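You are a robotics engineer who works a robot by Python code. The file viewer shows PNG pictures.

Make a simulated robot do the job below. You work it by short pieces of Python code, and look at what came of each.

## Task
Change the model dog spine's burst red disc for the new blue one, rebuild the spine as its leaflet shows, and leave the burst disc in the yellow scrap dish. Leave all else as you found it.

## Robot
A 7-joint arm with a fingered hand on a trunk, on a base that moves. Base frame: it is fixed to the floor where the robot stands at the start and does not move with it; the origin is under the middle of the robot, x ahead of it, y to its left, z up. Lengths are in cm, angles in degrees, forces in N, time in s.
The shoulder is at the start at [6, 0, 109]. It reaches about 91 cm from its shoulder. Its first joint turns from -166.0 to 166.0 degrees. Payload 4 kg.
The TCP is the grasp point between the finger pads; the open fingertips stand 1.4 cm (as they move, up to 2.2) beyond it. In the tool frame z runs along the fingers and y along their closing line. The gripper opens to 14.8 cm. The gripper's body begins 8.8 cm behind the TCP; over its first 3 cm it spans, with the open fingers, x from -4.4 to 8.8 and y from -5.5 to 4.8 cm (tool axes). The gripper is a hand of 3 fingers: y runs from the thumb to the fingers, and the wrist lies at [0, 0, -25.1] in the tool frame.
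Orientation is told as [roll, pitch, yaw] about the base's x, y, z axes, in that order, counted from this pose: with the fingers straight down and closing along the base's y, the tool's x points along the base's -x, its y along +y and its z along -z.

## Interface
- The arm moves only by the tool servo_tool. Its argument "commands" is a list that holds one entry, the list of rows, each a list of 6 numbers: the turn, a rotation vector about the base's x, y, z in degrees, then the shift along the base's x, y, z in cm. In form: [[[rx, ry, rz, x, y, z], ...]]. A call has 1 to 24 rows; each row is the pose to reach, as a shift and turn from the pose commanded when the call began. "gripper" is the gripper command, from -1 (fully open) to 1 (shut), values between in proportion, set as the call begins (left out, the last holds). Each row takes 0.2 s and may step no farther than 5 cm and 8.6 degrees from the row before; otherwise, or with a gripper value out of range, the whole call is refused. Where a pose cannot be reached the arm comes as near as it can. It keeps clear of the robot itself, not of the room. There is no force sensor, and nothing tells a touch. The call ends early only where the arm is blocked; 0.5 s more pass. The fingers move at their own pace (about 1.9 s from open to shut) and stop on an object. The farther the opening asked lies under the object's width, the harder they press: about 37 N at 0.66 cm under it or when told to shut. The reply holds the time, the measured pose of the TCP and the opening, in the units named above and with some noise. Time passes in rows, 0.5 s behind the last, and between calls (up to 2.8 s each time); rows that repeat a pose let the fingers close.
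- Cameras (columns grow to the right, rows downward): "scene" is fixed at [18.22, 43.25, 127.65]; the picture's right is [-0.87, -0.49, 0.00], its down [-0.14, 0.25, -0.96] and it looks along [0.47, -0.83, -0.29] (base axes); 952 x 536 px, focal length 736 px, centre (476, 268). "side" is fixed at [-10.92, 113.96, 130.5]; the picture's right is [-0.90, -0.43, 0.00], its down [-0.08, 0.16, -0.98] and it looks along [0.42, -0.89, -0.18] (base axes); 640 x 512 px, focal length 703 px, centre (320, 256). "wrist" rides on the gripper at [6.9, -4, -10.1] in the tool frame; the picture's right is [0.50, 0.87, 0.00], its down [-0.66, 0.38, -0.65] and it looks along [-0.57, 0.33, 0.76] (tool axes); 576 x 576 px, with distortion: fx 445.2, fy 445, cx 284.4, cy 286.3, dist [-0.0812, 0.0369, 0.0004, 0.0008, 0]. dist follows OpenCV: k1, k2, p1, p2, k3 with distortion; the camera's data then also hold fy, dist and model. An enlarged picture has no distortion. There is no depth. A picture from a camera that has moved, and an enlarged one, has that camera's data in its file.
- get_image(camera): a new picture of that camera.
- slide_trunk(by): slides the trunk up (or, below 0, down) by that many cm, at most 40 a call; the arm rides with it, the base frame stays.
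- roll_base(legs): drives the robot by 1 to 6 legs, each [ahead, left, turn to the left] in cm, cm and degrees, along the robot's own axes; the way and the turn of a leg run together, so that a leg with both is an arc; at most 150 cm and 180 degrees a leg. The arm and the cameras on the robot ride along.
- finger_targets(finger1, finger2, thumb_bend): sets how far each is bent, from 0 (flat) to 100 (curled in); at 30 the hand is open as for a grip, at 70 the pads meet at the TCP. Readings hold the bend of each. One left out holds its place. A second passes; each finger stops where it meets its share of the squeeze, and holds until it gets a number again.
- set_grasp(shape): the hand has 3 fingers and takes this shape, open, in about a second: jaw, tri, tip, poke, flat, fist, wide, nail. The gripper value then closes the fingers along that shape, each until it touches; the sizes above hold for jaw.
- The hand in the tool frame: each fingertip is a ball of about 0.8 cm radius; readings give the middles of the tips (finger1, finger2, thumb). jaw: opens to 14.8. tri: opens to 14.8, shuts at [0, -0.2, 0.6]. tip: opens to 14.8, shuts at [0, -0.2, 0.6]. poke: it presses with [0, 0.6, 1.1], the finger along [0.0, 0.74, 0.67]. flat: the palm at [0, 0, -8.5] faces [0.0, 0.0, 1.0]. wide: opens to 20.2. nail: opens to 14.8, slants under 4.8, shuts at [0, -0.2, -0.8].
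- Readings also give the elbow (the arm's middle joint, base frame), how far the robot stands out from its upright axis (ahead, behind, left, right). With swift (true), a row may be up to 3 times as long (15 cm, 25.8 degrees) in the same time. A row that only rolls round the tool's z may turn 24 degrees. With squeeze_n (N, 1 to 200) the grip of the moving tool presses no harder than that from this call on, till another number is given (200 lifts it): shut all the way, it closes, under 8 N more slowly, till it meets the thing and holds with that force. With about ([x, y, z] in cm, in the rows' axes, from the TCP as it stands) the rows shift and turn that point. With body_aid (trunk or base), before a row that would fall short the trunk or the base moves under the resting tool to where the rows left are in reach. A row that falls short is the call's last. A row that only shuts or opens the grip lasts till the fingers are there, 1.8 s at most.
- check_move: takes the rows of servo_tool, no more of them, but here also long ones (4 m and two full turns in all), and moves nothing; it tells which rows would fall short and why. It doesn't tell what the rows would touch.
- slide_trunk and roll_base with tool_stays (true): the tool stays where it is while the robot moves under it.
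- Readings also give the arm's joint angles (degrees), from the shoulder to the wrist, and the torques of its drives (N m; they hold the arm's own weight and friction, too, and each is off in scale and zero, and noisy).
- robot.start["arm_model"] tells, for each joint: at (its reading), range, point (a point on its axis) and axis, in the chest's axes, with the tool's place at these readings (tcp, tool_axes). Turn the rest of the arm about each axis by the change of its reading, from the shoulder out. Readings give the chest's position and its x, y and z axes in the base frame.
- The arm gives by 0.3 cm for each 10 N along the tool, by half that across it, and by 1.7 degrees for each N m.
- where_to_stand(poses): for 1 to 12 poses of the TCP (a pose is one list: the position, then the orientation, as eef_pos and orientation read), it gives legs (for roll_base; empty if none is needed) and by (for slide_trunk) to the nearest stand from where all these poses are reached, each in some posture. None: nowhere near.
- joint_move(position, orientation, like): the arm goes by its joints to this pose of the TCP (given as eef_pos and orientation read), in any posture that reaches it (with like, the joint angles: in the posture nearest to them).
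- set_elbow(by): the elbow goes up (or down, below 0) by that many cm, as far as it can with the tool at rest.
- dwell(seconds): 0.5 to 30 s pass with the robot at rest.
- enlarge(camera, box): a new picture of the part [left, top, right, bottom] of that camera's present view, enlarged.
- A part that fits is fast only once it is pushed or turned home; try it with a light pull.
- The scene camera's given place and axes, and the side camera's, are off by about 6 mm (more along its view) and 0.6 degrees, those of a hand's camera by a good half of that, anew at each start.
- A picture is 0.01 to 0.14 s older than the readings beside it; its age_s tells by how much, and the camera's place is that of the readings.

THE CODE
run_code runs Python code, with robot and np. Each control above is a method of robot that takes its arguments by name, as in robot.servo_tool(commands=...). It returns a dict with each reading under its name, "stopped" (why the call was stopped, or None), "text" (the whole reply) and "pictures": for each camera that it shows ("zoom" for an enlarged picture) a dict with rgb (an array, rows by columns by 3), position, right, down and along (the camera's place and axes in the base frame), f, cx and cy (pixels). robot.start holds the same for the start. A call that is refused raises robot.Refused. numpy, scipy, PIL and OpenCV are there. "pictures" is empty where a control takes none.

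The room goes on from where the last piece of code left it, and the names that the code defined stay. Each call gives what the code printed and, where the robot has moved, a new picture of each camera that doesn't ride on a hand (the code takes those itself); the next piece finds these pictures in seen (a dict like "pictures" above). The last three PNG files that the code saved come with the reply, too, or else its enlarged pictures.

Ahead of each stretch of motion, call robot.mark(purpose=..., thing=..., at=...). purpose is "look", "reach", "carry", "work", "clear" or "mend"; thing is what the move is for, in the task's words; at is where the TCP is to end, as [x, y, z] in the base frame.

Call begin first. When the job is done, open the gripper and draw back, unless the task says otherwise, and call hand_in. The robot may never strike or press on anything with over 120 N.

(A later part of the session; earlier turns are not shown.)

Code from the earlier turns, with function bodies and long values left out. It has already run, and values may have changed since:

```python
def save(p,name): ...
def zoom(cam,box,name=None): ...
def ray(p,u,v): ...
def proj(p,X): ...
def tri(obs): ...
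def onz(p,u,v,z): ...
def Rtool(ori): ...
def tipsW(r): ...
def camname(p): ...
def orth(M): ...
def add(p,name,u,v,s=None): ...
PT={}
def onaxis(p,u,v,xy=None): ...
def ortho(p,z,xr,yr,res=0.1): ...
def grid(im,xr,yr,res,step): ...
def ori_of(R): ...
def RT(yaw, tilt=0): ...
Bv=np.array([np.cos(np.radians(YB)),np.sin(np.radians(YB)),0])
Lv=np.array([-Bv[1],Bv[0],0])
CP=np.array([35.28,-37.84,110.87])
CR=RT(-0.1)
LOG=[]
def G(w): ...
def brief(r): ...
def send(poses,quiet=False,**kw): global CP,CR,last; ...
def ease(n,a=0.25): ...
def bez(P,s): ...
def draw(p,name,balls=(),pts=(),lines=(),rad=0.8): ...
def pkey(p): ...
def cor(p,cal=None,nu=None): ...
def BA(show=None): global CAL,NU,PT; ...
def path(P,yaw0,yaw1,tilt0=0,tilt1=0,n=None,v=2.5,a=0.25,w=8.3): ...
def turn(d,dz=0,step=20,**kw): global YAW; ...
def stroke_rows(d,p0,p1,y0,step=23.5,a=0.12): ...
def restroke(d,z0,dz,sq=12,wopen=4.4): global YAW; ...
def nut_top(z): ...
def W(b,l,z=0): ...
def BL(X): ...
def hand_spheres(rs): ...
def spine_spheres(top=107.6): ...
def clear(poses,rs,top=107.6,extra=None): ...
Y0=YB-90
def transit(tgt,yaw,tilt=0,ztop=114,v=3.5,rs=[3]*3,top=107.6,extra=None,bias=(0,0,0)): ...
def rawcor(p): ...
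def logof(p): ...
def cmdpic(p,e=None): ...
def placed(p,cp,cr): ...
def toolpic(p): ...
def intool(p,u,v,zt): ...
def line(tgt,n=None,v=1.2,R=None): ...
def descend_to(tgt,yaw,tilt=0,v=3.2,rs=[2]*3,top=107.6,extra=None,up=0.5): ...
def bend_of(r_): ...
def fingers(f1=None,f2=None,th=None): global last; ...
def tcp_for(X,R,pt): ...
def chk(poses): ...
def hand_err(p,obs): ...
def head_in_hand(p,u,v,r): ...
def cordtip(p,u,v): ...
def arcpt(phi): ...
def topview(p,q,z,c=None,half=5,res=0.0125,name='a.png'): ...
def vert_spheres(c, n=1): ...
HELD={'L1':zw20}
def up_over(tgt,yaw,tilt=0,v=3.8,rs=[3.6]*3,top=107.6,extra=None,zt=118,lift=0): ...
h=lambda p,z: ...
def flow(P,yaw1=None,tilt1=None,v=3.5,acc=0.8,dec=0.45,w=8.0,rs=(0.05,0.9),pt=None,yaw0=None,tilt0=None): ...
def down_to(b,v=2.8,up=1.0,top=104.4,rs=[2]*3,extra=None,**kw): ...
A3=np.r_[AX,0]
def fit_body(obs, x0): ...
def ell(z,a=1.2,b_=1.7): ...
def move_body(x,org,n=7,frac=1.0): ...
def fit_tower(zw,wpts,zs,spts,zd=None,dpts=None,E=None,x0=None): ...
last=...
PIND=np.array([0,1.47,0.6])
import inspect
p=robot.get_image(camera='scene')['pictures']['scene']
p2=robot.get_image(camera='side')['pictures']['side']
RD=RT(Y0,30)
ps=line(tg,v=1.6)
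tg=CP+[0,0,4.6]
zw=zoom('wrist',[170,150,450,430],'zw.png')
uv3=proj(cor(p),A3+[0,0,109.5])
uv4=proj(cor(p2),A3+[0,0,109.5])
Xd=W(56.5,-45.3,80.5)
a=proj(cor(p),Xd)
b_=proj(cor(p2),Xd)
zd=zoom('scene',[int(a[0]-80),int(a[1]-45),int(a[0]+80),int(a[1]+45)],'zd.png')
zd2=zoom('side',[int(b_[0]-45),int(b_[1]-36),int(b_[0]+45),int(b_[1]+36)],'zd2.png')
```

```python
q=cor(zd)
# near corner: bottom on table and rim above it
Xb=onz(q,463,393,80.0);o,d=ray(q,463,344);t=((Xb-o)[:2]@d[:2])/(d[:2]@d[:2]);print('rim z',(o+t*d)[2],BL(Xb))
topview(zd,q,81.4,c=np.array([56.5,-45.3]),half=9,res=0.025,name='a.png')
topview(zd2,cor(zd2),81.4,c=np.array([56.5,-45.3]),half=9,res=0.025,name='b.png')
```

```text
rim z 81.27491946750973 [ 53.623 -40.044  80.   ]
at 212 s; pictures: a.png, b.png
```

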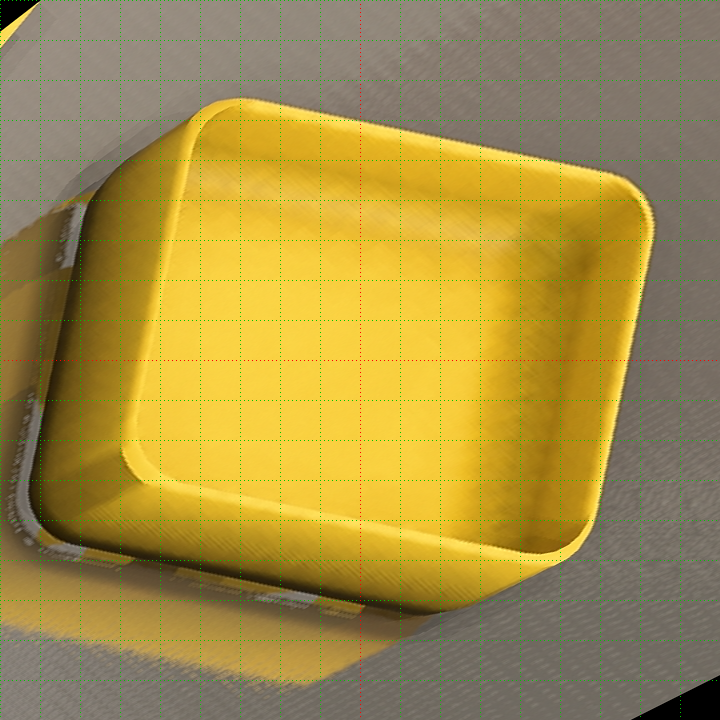

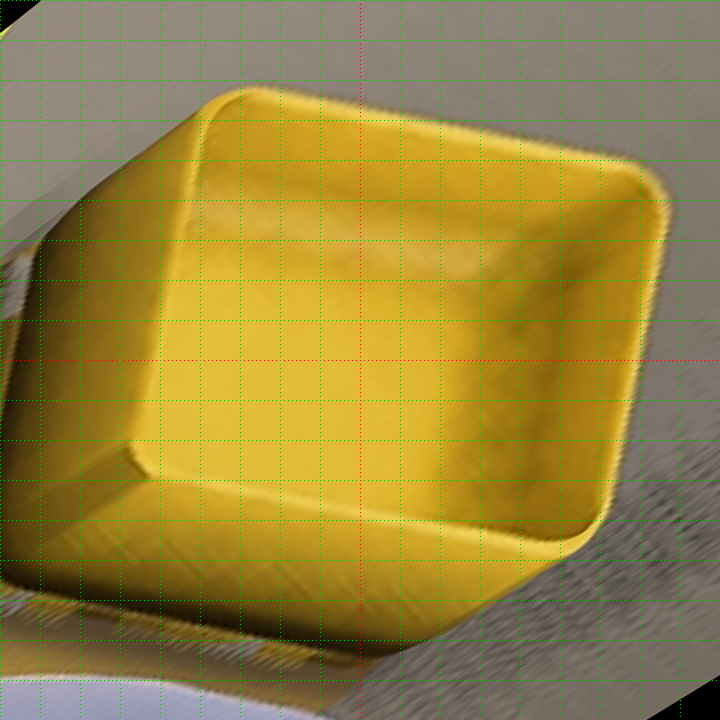

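```python
DC=np.array([57.15,-45.7]);ED2=np.array([-0.08,-0.25,0.04])
a=CP+CR@PIND;b=W(DC[0]+1.4,DC[1]-0.3,81.65)-ED2
P=[a,h(a,112.5),h(a,114.5),h(a+(b-a)*0.12,116),h(a+(b-a)*0.7,113),h(b,102),h(b,92),h(b,85),b]
ps=flow(P,yaw1=Y0-11,tilt1=-15,v=3.6,acc=0.6,dec=0.35,rs=(0.2,0.92),pt=PIND)
disc_s=np.array([np.r_[PIND+RD.T@(x*Lv+y*Bv),0.35] for x in(-1.4,0,1.4) for y in(-0.9,0,0.9) if (x,y)!=(0,0)])
clear(ps,[2.8,2.8,3.7],94.8,disc_s)
for pp,R in ps: print(np.round(BL(pp+R@PIND)-np.r_[BL(A3)[:2],0],2),np.round(ori_of(R),1))
chk(ps[:24])
```

```text
clear spine [ 0.3  0.9  2.   2.2  3.3  5.3  7.6 10.  12.2 14.6 16.5 17.  17.5 17.7 17.7 16.9 16.3 15.9 15.7 15.6 15.6 15.5] min over table 0.62
[  0.06   0.37 109.99] [  30.     0.  -108.6]
[  0.03   0.27 111.16] [  30.     0.  -108.6]
[ -0.18  -0.64 112.6 ] [  30.     0.  -108.6]
[ -0.69  -2.8  113.24] [  30.     0.  -108.6]
[ -1.35  -5.62 113.06] [  30.     0.  -108.6]
[ -2.12  -8.87 112.22] [  28.6    0.  -108.9]
[ -2.87 -12.06 110.92] [  25.2    0.  -109.8]
[ -3.59 -15.1  109.26] [  21.1    0.  -110.8]
[ -4.26 -17.95 107.29] [  16.6    0.  -111.9]
[ -4.88 -20.58 105.01] [  11.7    0.  -113.1]
[ -5.44 -22.94 102.44] [   6.6    0.  -114.3]
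[ -5.92 -24.99  99.6 ] [   1.6    0.  -115.5]
[ -6.31 -26.61  96.64] [  -3.1    0.  -116.7]
[ -6.57 -27.75  93.81] [  -6.9    0.  -117.6]
[ -6.75 -28.49  91.19] [ -10.1    0.  -118.4]
[ -6.85 -28.93  88.85] [ -12.5    0.  -119. ]
[ -6.91 -29.16  86.81] [ -14.2    0.  -119.4]
[ -6.93 -29.26  85.1 ] [ -15.     0.  -119.6]
[ -6.94 -29.3   83.72] [ -15.     0.  -119.6]
[ -6.94 -29.31  82.68] [ -15.     0.  -119.6]
[ -6.94 -29.31  81.98] [ -15.     0.  -119.6]
[ -6.94 -29.31  81.61] [ -15.     0.  -119.6]
every row is in reach
fingertips at the last pose, as now bent (base frame): [[42.1, -60.1, 81.6], [39.7, -64.2, 81.6], [36.6, -59.6, 82.9]]
at 212 s; pictures: scene, side
```

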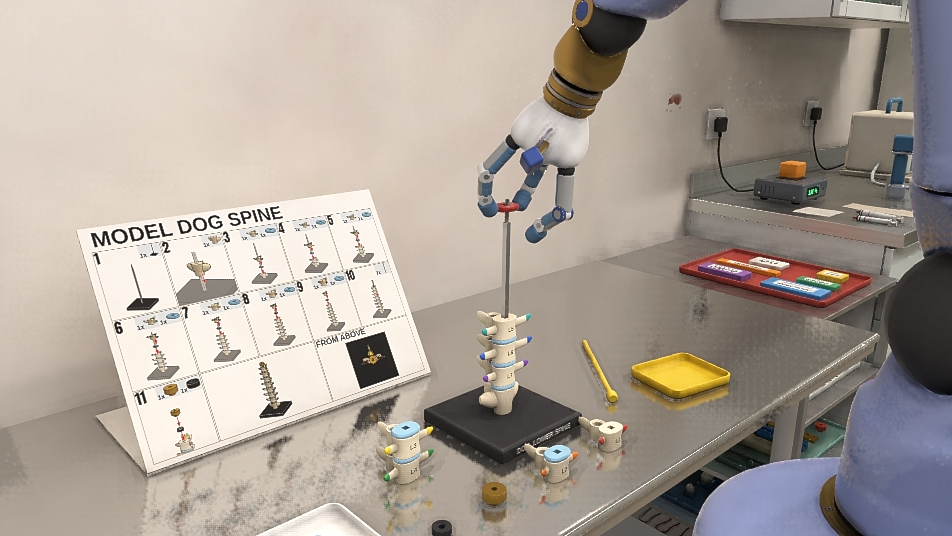

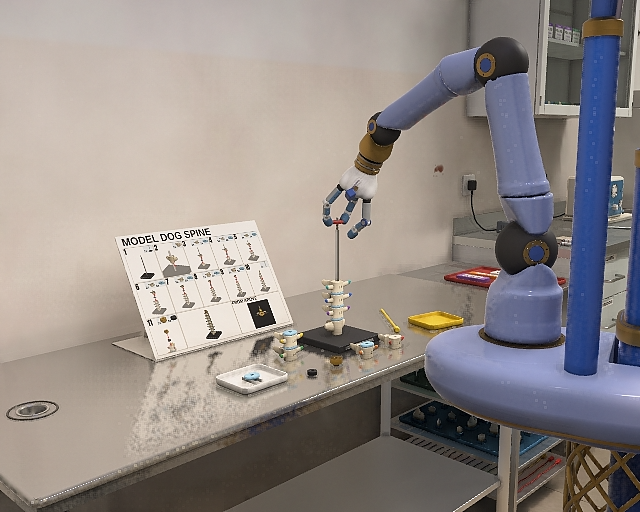

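```python
robot.mark(purpose='carry',thing='burst red disc',at=[float(x) for x in np.round(ps[-1][0],2)])
r=send(ps);YAW=Y0-11;TILT=-15
zw=zoom('wrist',[120,100,480,460],'zw.png')
a_=proj(cor(p),W(57.5,-45.7,82));b_=proj(cor(p2),W(57.5,-45.7,82))
zd=zoom('scene',[int(a_[0]-70),int(a_[1]-45),int(a_[0]+70),int(a_[1]+34)],'zd.png')
zd2=zoom('side',[int(b_[0]-45),int(b_[1]-42),int(b_[0]+45),int(b_[1]+30)],'zd2.png')
```

```text
t 217.3 pos [39.98, -61.52, 82.62] err [ 0.18  -0.122  0.05 ] ori [-15.0, -0.1, -119.6] rerr [-0.09  0.05 -0.  ] w 4.21 stopped None
   q [28.7, 67.5, -46.7, 69.8, 37.3, 72.6, -44.9] tq [0.22, -13.91, -4.44, -4.79, -0.14, 0.48, -0.01] bend [59.0, 60.0, 55.0] tips [[2.43, 1.49, 0.59], [-2.32, 1.39, 0.61], [0.06, -3.71, 0.66]]
at 217 s; pictures: scene, side, zw.png, zd.png, zd2.png
```

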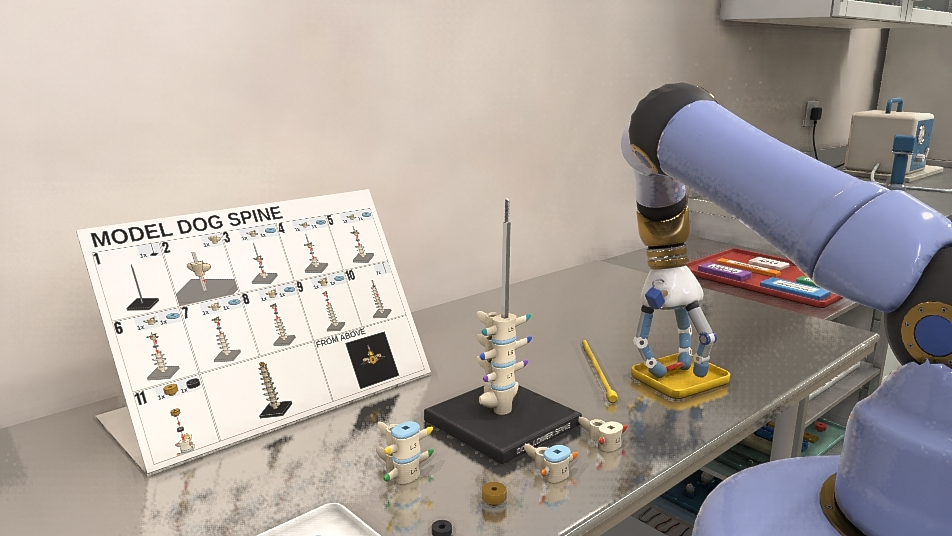

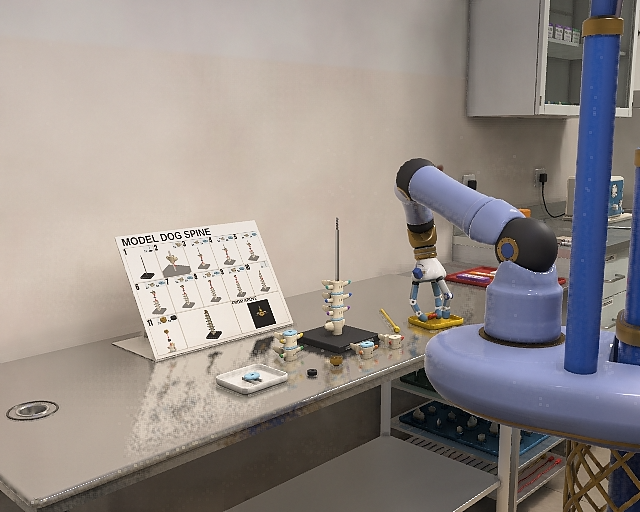

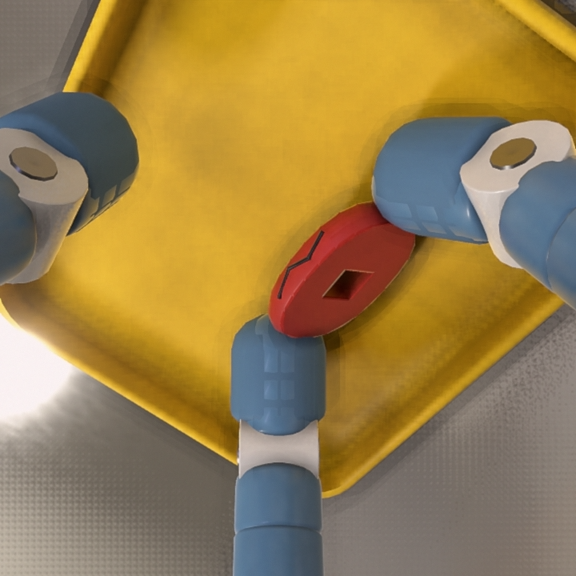

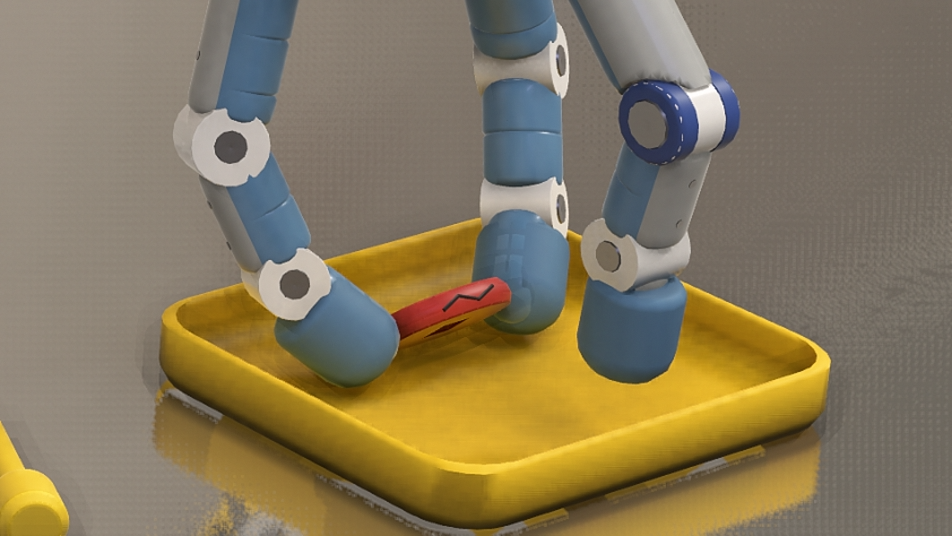

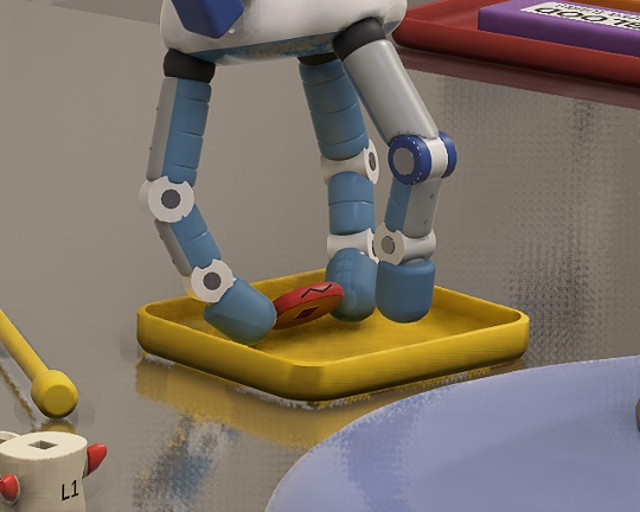

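```python
robot.mark(purpose='clear',thing='burst red disc',at=[float(x) for x in np.round(CP-[0,0,0.2],2)])
r=send([(CP-[0,0,0.2],CR)]*2,gripper=G(5.7))
zw=zoom('wrist',[120,100,480,460],'zw.png')
Xn=PT['disc'];b_=proj(cor(p2),Xn);print(b_,proj(cor(p),Xn))
zb2=zoom('side',[int(b_[0]-42),int(b_[1]-36),int(b_[0]+42),int(b_[1]+31)],'zb2.png')
topview(zb2,cor(zb2),81.57,c=BL(Xn)[:2],half=4,res=0.0125,name='b.png')
```

```text
t 218.1 pos [39.85, -61.55, 82.4] err [ 0.05  -0.152  0.03 ] ori [-15.0, -0.1, -119.6] rerr [-0.09  0.05 -0.  ] w 5.23 stopped None
   q [28.8, 67.6, -46.6, 69.8, 37.4, 72.4, -44.9] tq [-0.04, -13.99, -4.25, -4.41, -0.11, 0.28, -0.01] bend [58.0, 58.0, 53.0] tips [[2.57, 1.55, 0.77], [-2.61, 1.56, 0.67], [-0.01, -3.98, 0.49]]
[252.013 374.765] [311.486 545.327]
at 218 s; pictures: scene, side, zw.png, zb2.png, b.png
```

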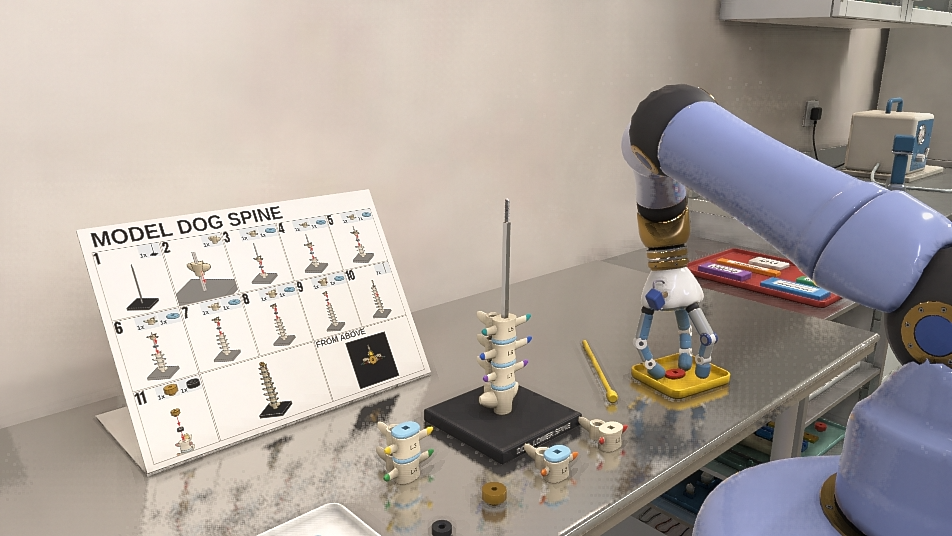

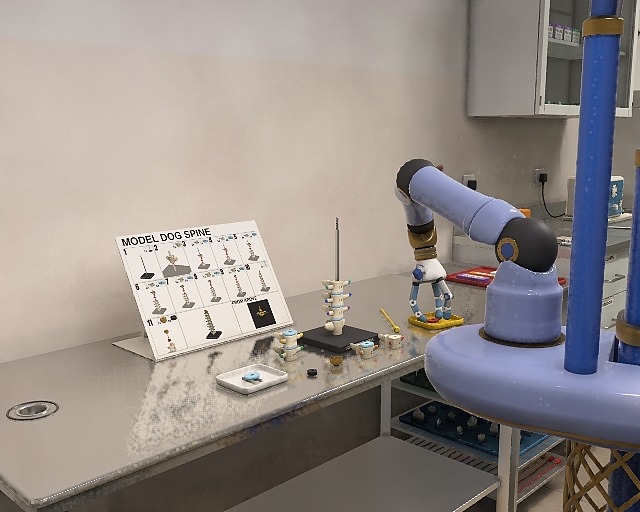

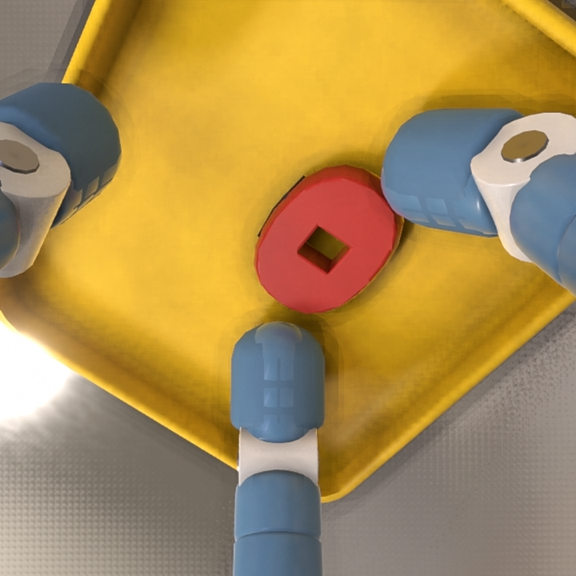

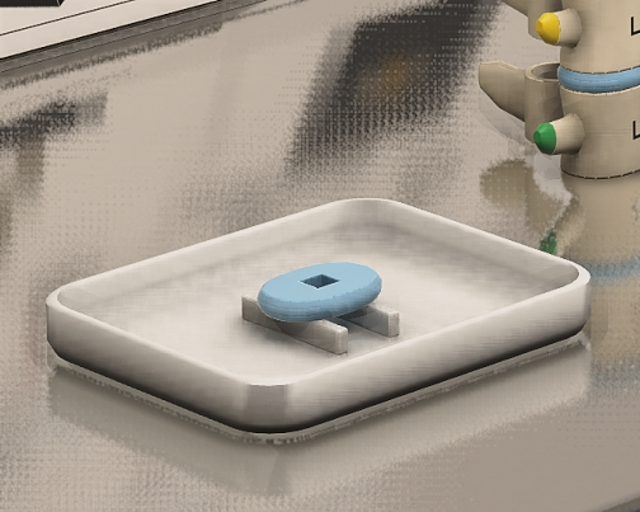

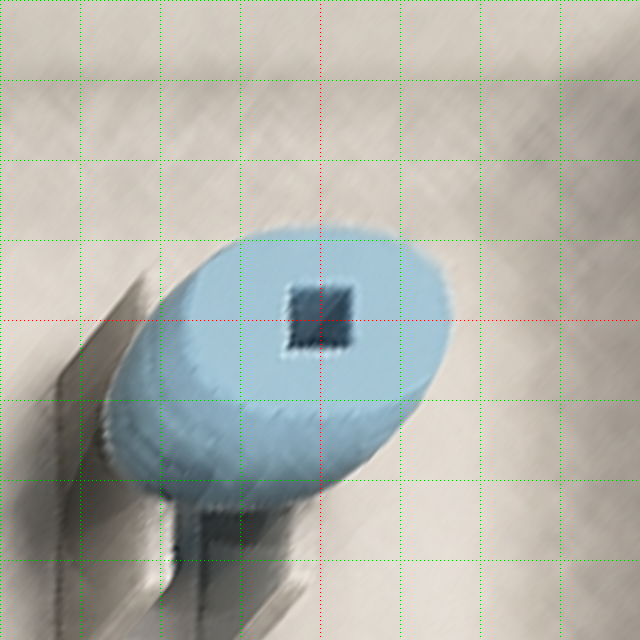

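```python
q=cor(zb2)
Xb=onz(q,265,432,80.0);o,d=ray(q,265,385);t=((Xb-o)[:2]@d[:2])/(d[:2]@d[:2]);print('rim z',(o+t*d)[2],BL(Xb))
topview(zb2,q,81.5,c=BL(Xn)[:2],half=8,res=0.025,name='a.png')
topview(zb2,q,80.97,c=BL(Xn)[:2],half=4,res=0.0125,name='b.png')
print(BL(Xn))
for cp,cr,rd in LOG[-22:]:
    print(round(rd['time_s'],1),np.round(BL(cp)-np.r_[BL(A3)[:2],0],2),np.round(ori_of(cr),1),rd['gripper_width'],rd['bend'],rd['fingertips'])
```

```text
rim z 81.26016179051808 [54.386 22.118 80.   ]
[58.619 16.632 81.573]
167.6 [ 0.26  0.24 96.68] [  34.     0.  -108.6] 11.42 [56.0, 56.0, 21.0] [[2.91, 1.67, 0.65], [-2.92, 1.74, 0.57], [-0.02, -10.89, -1.0]]
167.9 [ 0.22  0.26 96.73] [  34.     0.  -108.6] 11.47 [56.0, 56.0, 22.0] [[2.91, 1.67, 0.65], [-2.92, 1.74, 0.57], [0.05, -10.89, -1.0]]
170.5 [ 0.22  0.26 99.23] [  34.     0.  -108.6] 10.58 [65.0, 65.0, 25.0] [[1.48, 0.84, 0.75], [-1.49, 0.92, 0.71], [0.05, -11.03, -1.2]]
173.6 [  0.22   0.26 110.43] [  34.     0.  -108.6] 10.58 [65.0, 65.0, 25.0] [[1.48, 0.84, 0.75], [-1.5, 0.81, 0.61], [0.05, -11.03, -1.2]]
174.3 [  0.32   0.26 110.43] [  34.     0.  -108.6] 10.59 [65.0, 64.0, 23.0] [[1.55, 0.95, 0.55], [-1.54, 1.12, 0.53], [0.01, -10.84, -1.04]]
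177.8 [  0.53   0.26 110.39] [   0.     0.  -108.6] 10.39 [64.0, 67.0, 23.0] [[1.6, 0.72, 0.81], [-0.92, 1.08, 0.54], [0.01, -10.84, -1.04]]
179.7 [  0.39  -0.23 110.16] [  11.4   10.8 -120.5] 10.32 [65.0, 67.0, 23.0] [[1.66, 0.71, 0.7], [-0.79, 1.0, 0.51], [0.01, -10.84, -1.04]]
181.6 [  0.52  -0.26 108.14] [  13.1    9.2 -118.9] 10.3 [65.0, 68.0, 23.0] [[1.62, 0.62, 0.74], [-1.03, 1.05, 0.52], [0.01, -10.84, -1.04]]
183.5 [  0.52  -0.26 103.94] [  13.1    9.2 -118.9] 10.26 [65.0, 68.0, 23.0] [[1.62, 0.62, 0.74], [-0.88, 0.88, 0.43], [0.01, -10.84, -1.04]]
186.0 [  0.53   0.3  104.21] [   0.     0.  -108.6] 10.57 [65.0, 66.0, 18.0] [[1.45, 0.7, 0.58], [-1.19, 1.04, 0.65], [-0.04, -11.1, -1.24]]
186.4 [  0.58   0.22 104.21] [   0.     0.  -108.6] 10.5 [65.0, 66.0, 17.0] [[1.45, 0.7, 0.58], [-1.19, 1.04, 0.65], [-0.04, -11.1, -1.24]]
195.3 [  0.45   0.1  111.41] [   0.     0.  -108.6] 1.91 [65.0, 66.0, 63.0] [[1.48, 0.84, 0.69], [-1.19, 1.24, 0.6], [0.02, -2.21, 0.61]]
200.5 [-1.49 17.43 82.  ] [   0.     0.  -108.6] 1.9 [64.0, 65.0, 64.0] [[1.47, 1.0, 0.7], [-1.13, 1.41, 0.69], [-0.02, -2.15, 0.57]]
200.9 [-1.49 17.43 81.83] [   0.     0.  -108.6] 1.9 [64.0, 65.0, 64.0] [[1.47, 1.0, 0.7], [-1.13, 1.41, 0.69], [-0.02, -2.15, 0.57]]
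202.3 [-1.49 17.43 81.83] [   0.     0.  -108.6] 5.71 [54.0, 55.0, 55.0] [[3.18, 1.92, 0.61], [-3.09, 1.88, 0.59], [0.06, -3.71, 0.66]]
206.0 [-1.64  0.27 97.2 ] [  30.     0.  -108.6] 5.69 [54.0, 54.0, 55.0] [[3.18, 1.92, 0.61], [-3.09, 1.88, 0.59], [0.06, -3.71, 0.66]]
207.3 [-1.51  0.33 95.07] [  30.     0.  -108.6] 5.69 [54.0, 54.0, 55.0] [[3.18, 1.92, 0.61], [-3.09, 1.88, 0.59], [0.06, -3.71, 0.66]]
209.6 [-1.51  0.33 96.27] [  30.     0.  -108.6] 4.09 [60.0, 59.0, 55.0] [[2.31, 1.41, 0.6], [-2.47, 1.41, 0.62], [0.06, -3.71, 0.66]]
211.2 [ -1.51   0.37 104.57] [  30.     0.  -108.6] 4.14 [59.0, 59.0, 55.0] [[2.31, 1.41, 0.6], [-2.47, 1.41, 0.62], [0.06, -3.71, 0.66]]
212.4 [ -1.51   0.37 109.17] [  30.     0.  -108.6] 4.16 [59.0, 59.0, 55.0] [[2.25, 1.51, 0.68], [-2.47, 1.41, 0.62], [0.06, -3.71, 0.66]]
217.3 [ -8.18 -29.07  82.57] [ -15.     0.  -119.6] 4.21 [59.0, 60.0, 55.0] [[2.43, 1.49, 0.59], [-2.32, 1.39, 0.61], [0.06, -3.71, 0.66]]
218.1 [ -8.18 -29.07  82.37] [ -15.     0.  -119.6] 5.23 [58.0, 58.0, 53.0] [[2.57, 1.55, 0.77], [-2.61, 1.56, 0.67], [-0.01, -3.98, 0.49]]
at 218 s; pictures: a.png, b.png
```

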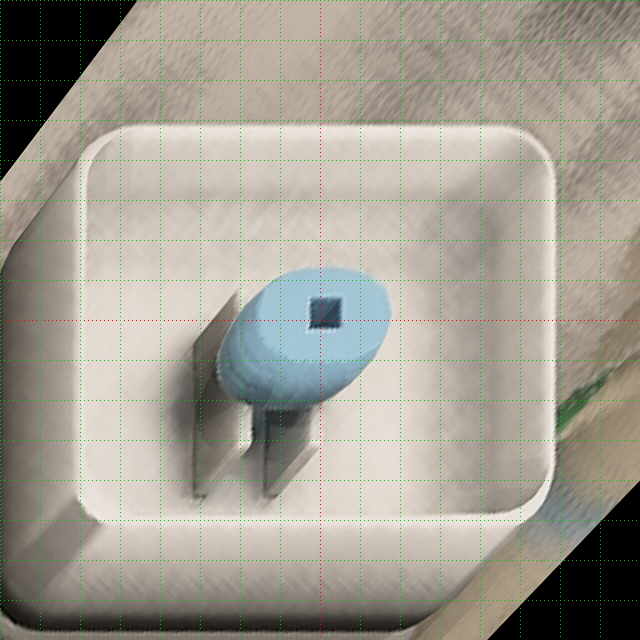

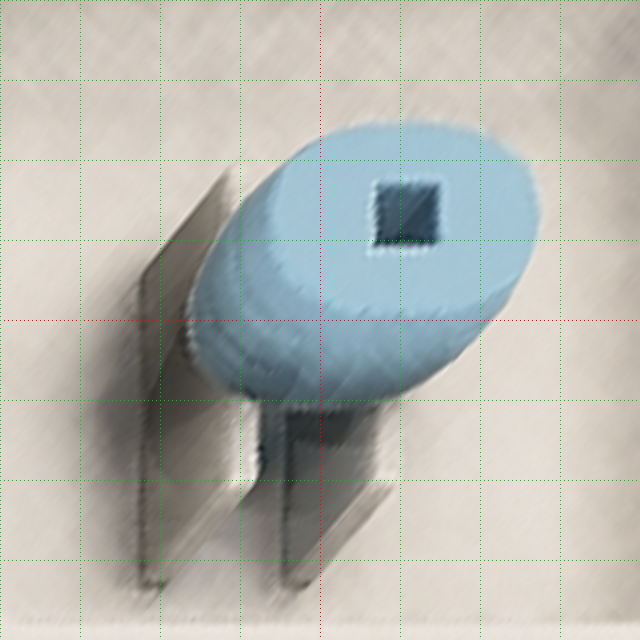

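```python
PIND=np.array([0,1.44,0.6]);RU=RT(Y0,0)
ND=np.r_[Xn[:2],81.45]
tgt=tcp_for(ND,RU,PIND)-np.array([0,-0.2,0.05])
a=CP.copy();b=tgt+[0,0,2.6]
P=[a,h(a,86),W(55,-43,93),W(47,-30,94),W(46,0,95),W(56,16,94),h(b,88),b]
ps=flow(P,yaw1=Y0,tilt1=0,v=4.4,acc=0.9,dec=0.5,rs=(0.08,0.6))
clear(ps,[3.7]*3,94.8)
for pp,R in ps: print(np.round(BL(pp),1),np.round(ori_of(R),1))
chk(ps[:24]);print(len(ps))
```

```text
clear spine [15.5 15.5 15.1 14.4 12.   9.2  7.7  7.9  8.4  8.8  9.3  9.4  9.3 10.5 12.6 14.9 17.2 19.2 20.8 21.7 22.1 22.2 22.2] min over table 1.14
[ 57.3 -45.5  83.1] [ -15.     0.  -119.6]
[ 57.  -45.1  84.6] [ -15.     0.  -119.6]
[ 56.2 -43.8  86.6] [ -15.     0.  -119.6]
[ 55.1 -41.3  88.4] [ -14.4    0.  -119.1]
[ 53.9 -37.8  90. ] [ -13.     0.  -118.1]
[ 52.8 -33.8  91.1] [ -11.2    0.  -116.8]
[ 52.  -29.6  91.9] [  -9.2    0.  -115.4]
[ 51.4 -25.4  92.5] [  -7.2    0.  -113.9]
[ 51.  -21.2  92.9] [  -5.1    0.  -112.4]
[ 50.8 -16.9  93.1] [  -3.2    0.  -111. ]
[ 50.8 -12.6  93.2] [  -1.5    0.  -109.7]
[51.  -8.3 93.2] [  -0.2    0.  -108.8]
[51.4 -4.1 93.1] [   0.     0.  -108.6]
[51.9  0.2 92.8] [   0.     0.  -108.6]
[52.7  4.3 92.3] [   0.     0.  -108.6]
[53.6  7.9 91.6] [   0.     0.  -108.6]
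[54.5 10.9 90.8] [   0.     0.  -108.6]
[55.4 13.3 89.8] [   0.     0.  -108.6]
[56.1 15.2 88.6] [   0.     0.  -108.6]
[56.7 16.3 87.2] [   0.     0.  -108.6]
[57.  16.7 85.9] [   0.     0.  -108.6]
[57.1 16.8 85. ] [   0.     0.  -108.6]
[57.1 16.8 84.6] [   0.     0.  -108.6]
every row is in reach
fingertips at the last pose, as now bent (base frame): [[61.9, -0.3, 84.0], [60.3, -5.3, 84.0], [55.7, -1.1, 84.0]]
23
at 218 s; pictures: scene, side
```

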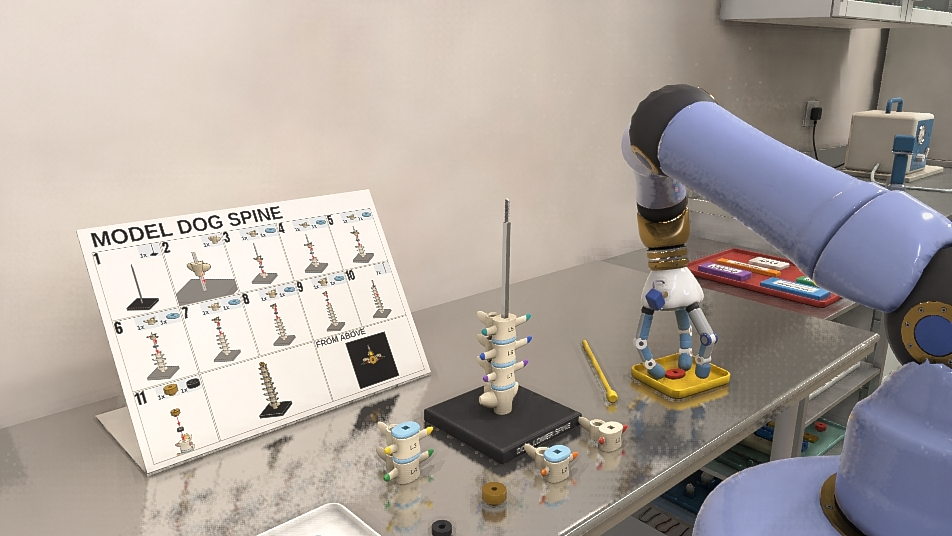

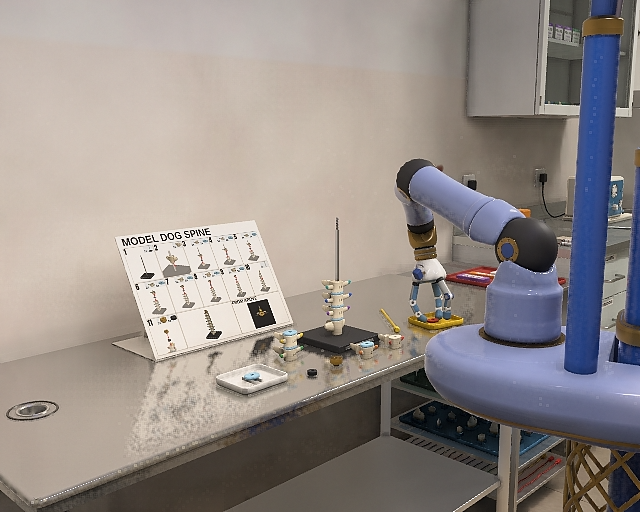

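```python
robot.mark(purpose='reach',thing='new blue disc',at=[float(x) for x in np.round(tgt,2)])
r=send(ps);YAW=Y0;TILT=0
r=fingers(55.5,55.5,42)
zwh=zoom('wrist',[150,110,430,390],'zw.png')
b_=proj(cor(p2),Xn)
zb2=zoom('side',[int(b_[0]-42),int(b_[1]-41),int(b_[0]+42),int(b_[1]+26)],'zb2.png')
w=robot.get_image(camera='wrist')['pictures']['wrist'];save(w,'w.png')
```

```text
t 223.2 pos [59.36, -2.25, 84.51] err [-0.137  0.025 -0.09 ] ori [-0.3, -0.1, -108.4] rerr [0.   0.32 0.2 ] w 5.56 stopped None
   q [-47.7, 54.6, -45.4, 90.7, 45.4, 54.8, 5.2] tq [0.04, -12.76, -4.05, -4.65, 0.05, -0.03, -0.09] bend [54.0, 54.0, 55.0] tips [[3.2, 1.87, 0.55], [-3.21, 1.86, 0.64], [0.02, -3.67, 0.59]]
t 224.3 pos [59.37, -2.27, 84.54] err [-0.127  0.005 -0.06 ] ori [-0.3, -0.1, -108.4] rerr [0.   0.32 0.2 ] w 6.8 stopped None
   q [-47.7, 54.6, -45.4, 90.8, 45.4, 54.8, 5.2] tq [0.05, -12.34, -4.32, -4.93, 0.02, 0.12, -0.03] bend [55.0, 55.0, 44.0] tips [[3.11, 1.86, 0.51], [-3.1, 1.86, 0.57], [-0.02, -5.93, 0.59]]
at 224 s; pictures: scene, side, zw.png, zb2.png, w.png
```

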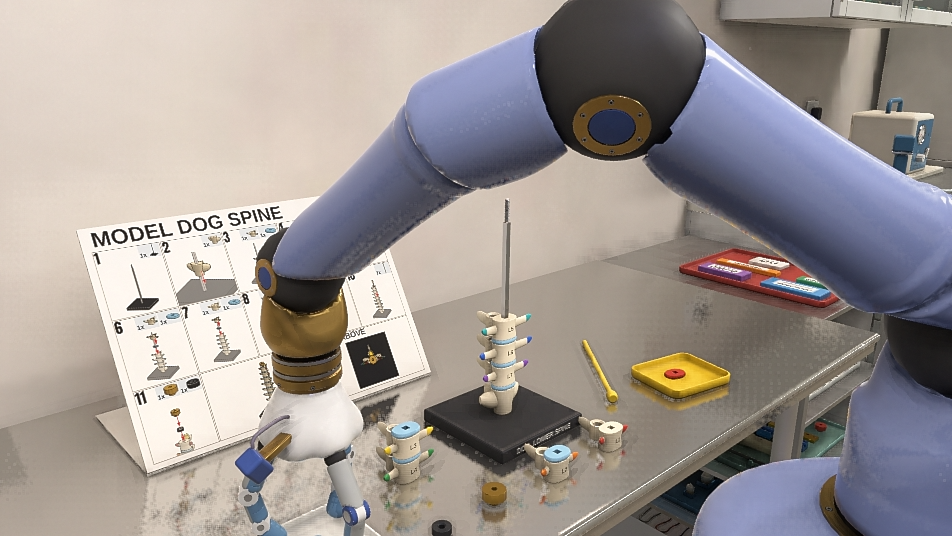

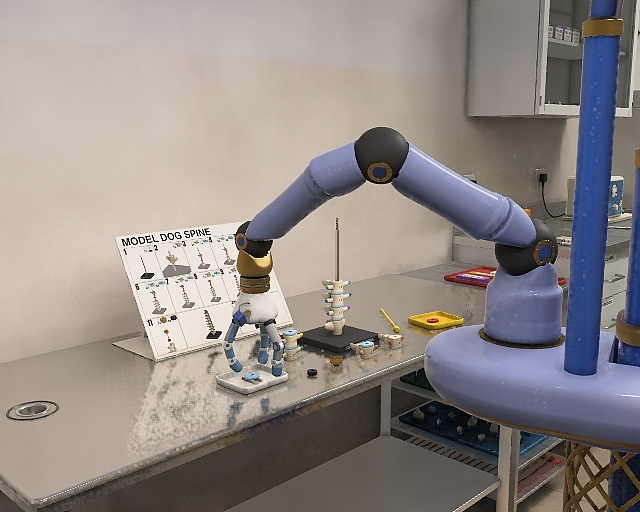

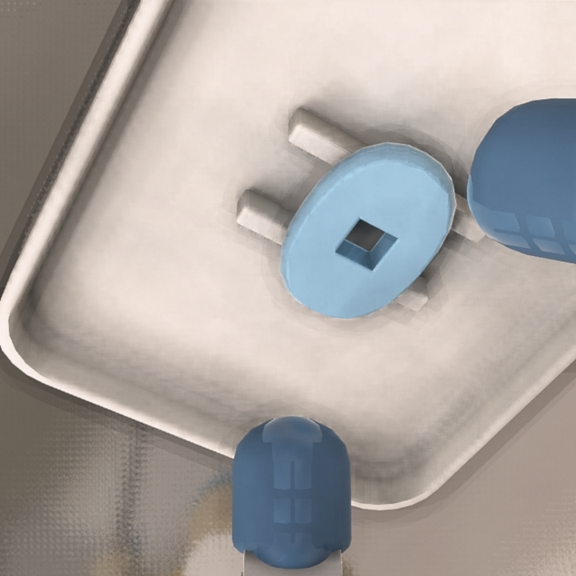

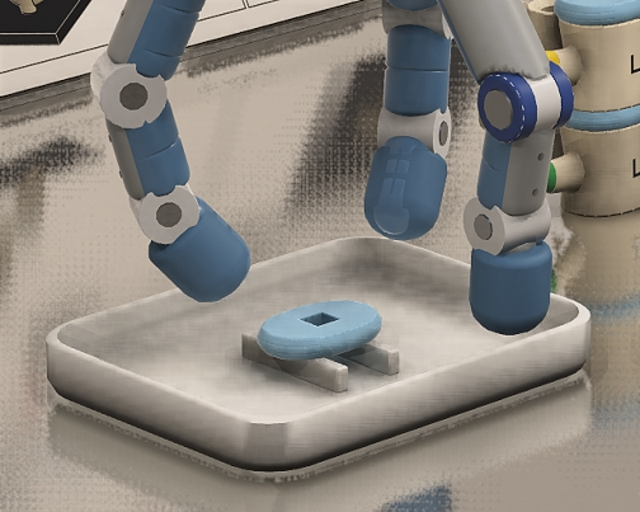

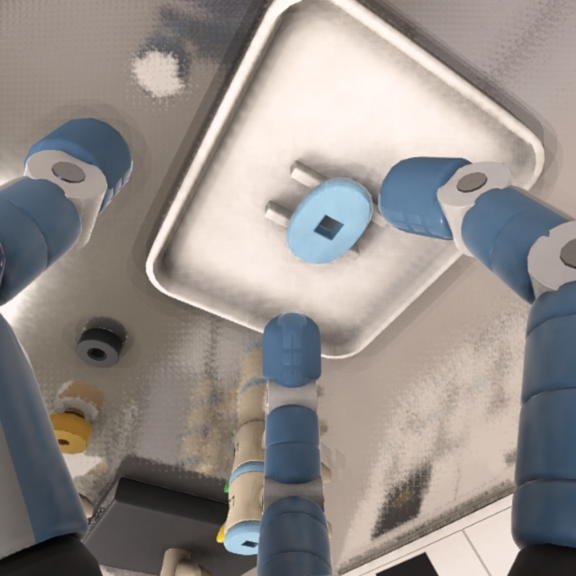

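```python
cs=[(361,216),(398,238),(373,271),(335,250)]
for zt in (2.8,3.0,3.2):
    C=np.array([intool(zwh,u,v,zt) for u,v in cs]);d=np.roll(C,-1,0)-C
    print(zt,C.mean(0),np.linalg.norm(d,axis=1).round(3),np.degrees(np.arctan2(d[:,1],d[:,0])).round(1))
e=hand_err(zwh,[(Xn,366.8,243.7)]);print('err',e)
T=CP+e+np.array(last['fingertips'])@CR.T
draw(zb2,'zb2d.png',balls=T,pts=[Xn])
topview(zwh,placed(zwh,CP+e,CR),81.57,c=BL(Xn)[:2],half=3,res=0.01,name='a.png')
```

```text
2.8 [0.271 1.318 2.8  ] [0.769 0.764 0.794 0.774] [ 93.5 179.  -87.3   1. ]
3.0 [0.168 1.404 3.   ] [0.781 0.776 0.807 0.786] [ 93.5 179.  -87.3   1. ]
3.2 [0.066 1.489 3.2  ] [0.793 0.788 0.819 0.798] [ 93.5 179.  -87.3   1. ]
err [-0.061 -0.268  0.132]
at 224 s; pictures: zb2d.png, a.png
```

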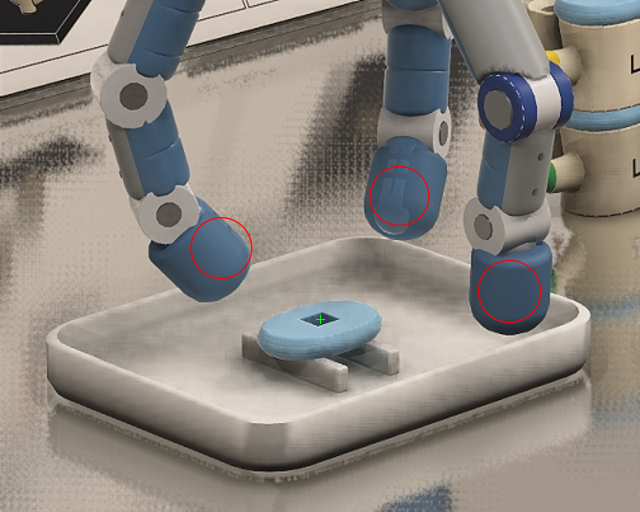

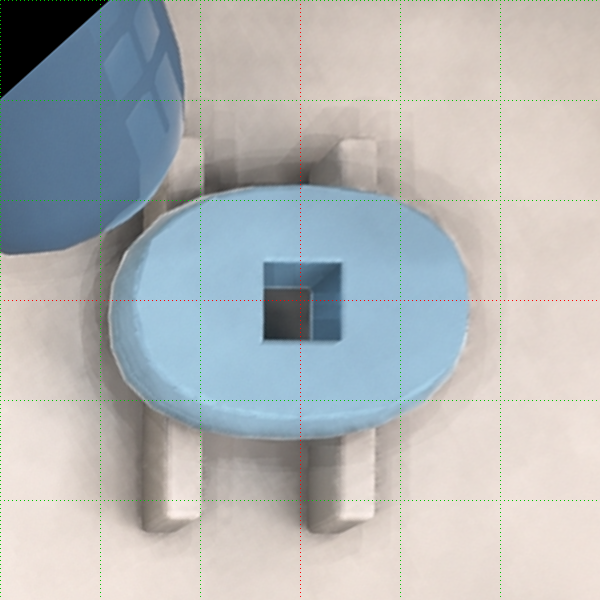

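```python
tg=CP+CR@np.array([0.11,0.02,2.58]);print(tg)
robot.mark(purpose='reach',thing='new blue disc',at=[float(x) for x in np.round(tg,2)])
r=send(line(tg,n=4))
zw=zoom('wrist',[170,150,450,430],'zw.png')
zb2=zoom('side',[int(b_[0]-42),int(b_[1]-41),int(b_[0]+42),int(b_[1]+26)],'zb2.png')
```

```text
[59.551 -2.177 82.02 ]
t 225.6 pos [59.56, -2.34, 82.1] err [ 0.009 -0.163  0.08 ] ori [-0.3, -0.2, -108.4] rerr [-0.09  0.35  0.2 ] w 6.86 stopped None
   q [-46.3, 57.2, -43.3, 90.2, 46.8, 52.4, 4.5] tq [0.18, -12.39, -4.03, -4.37, 0.1, 0.02, -0.07] bend [55.0, 55.0, 43.0] tips [[3.11, 1.86, 0.51], [-3.1, 1.86, 0.57], [0.0, -6.06, 0.64]]
at 226 s; pictures: scene, side, zw.png, zb2.png
```

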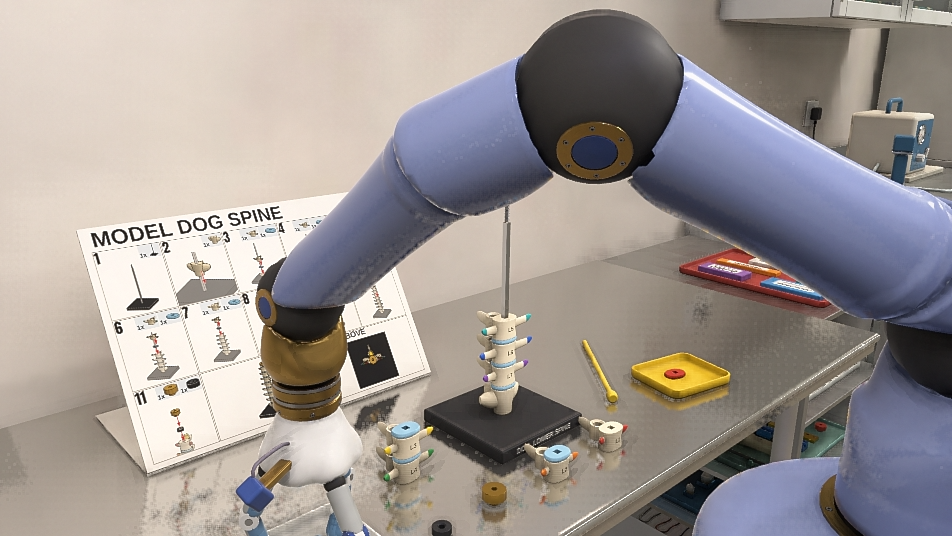

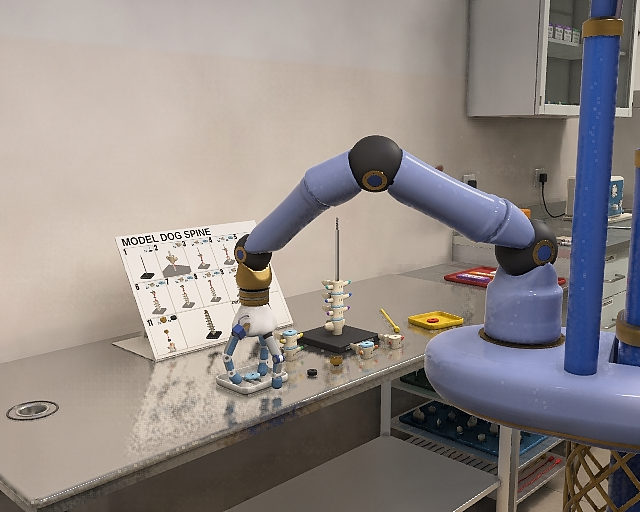

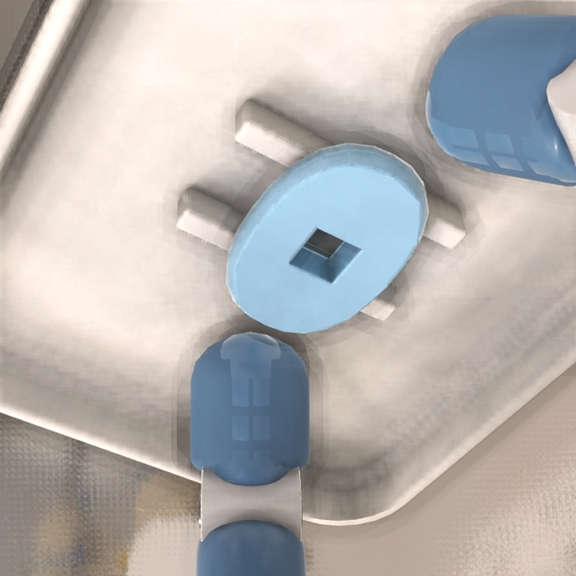

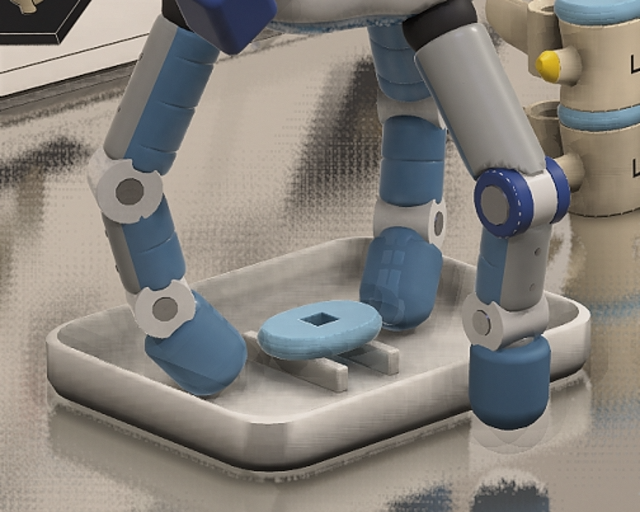

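```python
cs=[(318,227),(362,248),(333,283),(289,263)]
for zt in (0.3,0.5,0.7):
    C=np.array([intool(zw,u,v,zt) for u,v in cs]);d=np.roll(C,-1,0)-C
    print(zt,C.mean(0),np.linalg.norm(d,axis=1).round(3),np.degrees(np.arctan2(d[:,1],d[:,0])).round(1))
e=hand_err(zw,[(Xn,325.5,255.2)]);print('err',e, CP+e)
T=CP+e+np.array(last['fingertips'])@CR.T
draw(zb2,'zb2d.png',balls=T,pts=[Xn])
```

```text
0.3 [0.179 1.168 0.3  ] [0.764 0.771 0.779 0.772] [ 90.1 179.  -90.    0.2]
0.5 [0.05  1.271 0.5  ] [0.779 0.786 0.794 0.787] [ 90.1 179.  -90.    0.2]
0.7 [-0.08   1.375  0.7  ] [0.794 0.802 0.81  0.803] [ 90.1 179.  -90.    0.2]
err [ 0.069 -0.357  0.107] [59.621 -2.534 82.127]
at 226 s; pictures: zb2d.png
```

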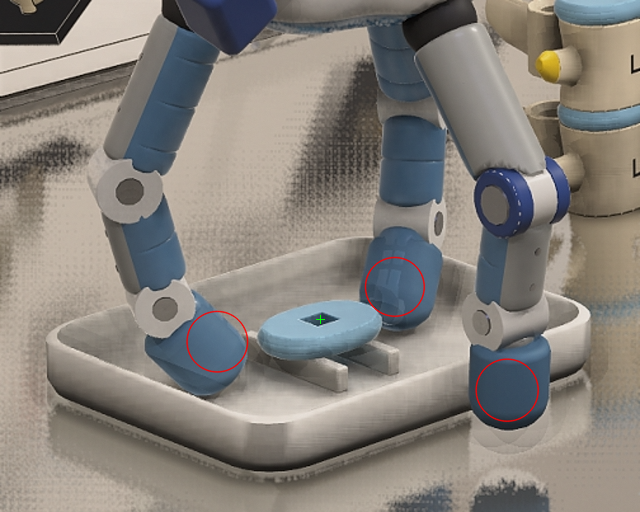

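```python
tg=CP+CR@np.array([0.03,-0.13,0.17])
r=send([(tg,CR)])
zw=zoom('wrist',[170,150,450,430],'zw.png')
zb2=zoom('side',[int(b_[0]-42),int(b_[1]-41),int(b_[0]+42),int(b_[1]+26)],'zb2.png')
```

```text
t 226.2 pos [59.57, -2.3, 81.93] err [ 0.132 -0.193  0.08 ] ori [-0.2, -0.2, -108.4] rerr [-0.13  0.25  0.2 ] w 6.84 stopped None
   q [-46.5, 57.3, -43.3, 90.2, 46.9, 52.1, 4.6] tq [-0.1, -12.01, -3.62, -4.23, 0.17, 0.17, -0.1] bend [55.0, 55.0, 43.0] tips [[3.11, 1.86, 0.51], [-3.1, 1.86, 0.57], [0.0, -6.06, 0.64]]
at 226 s; pictures: scene, side, zw.png, zb2.png
```

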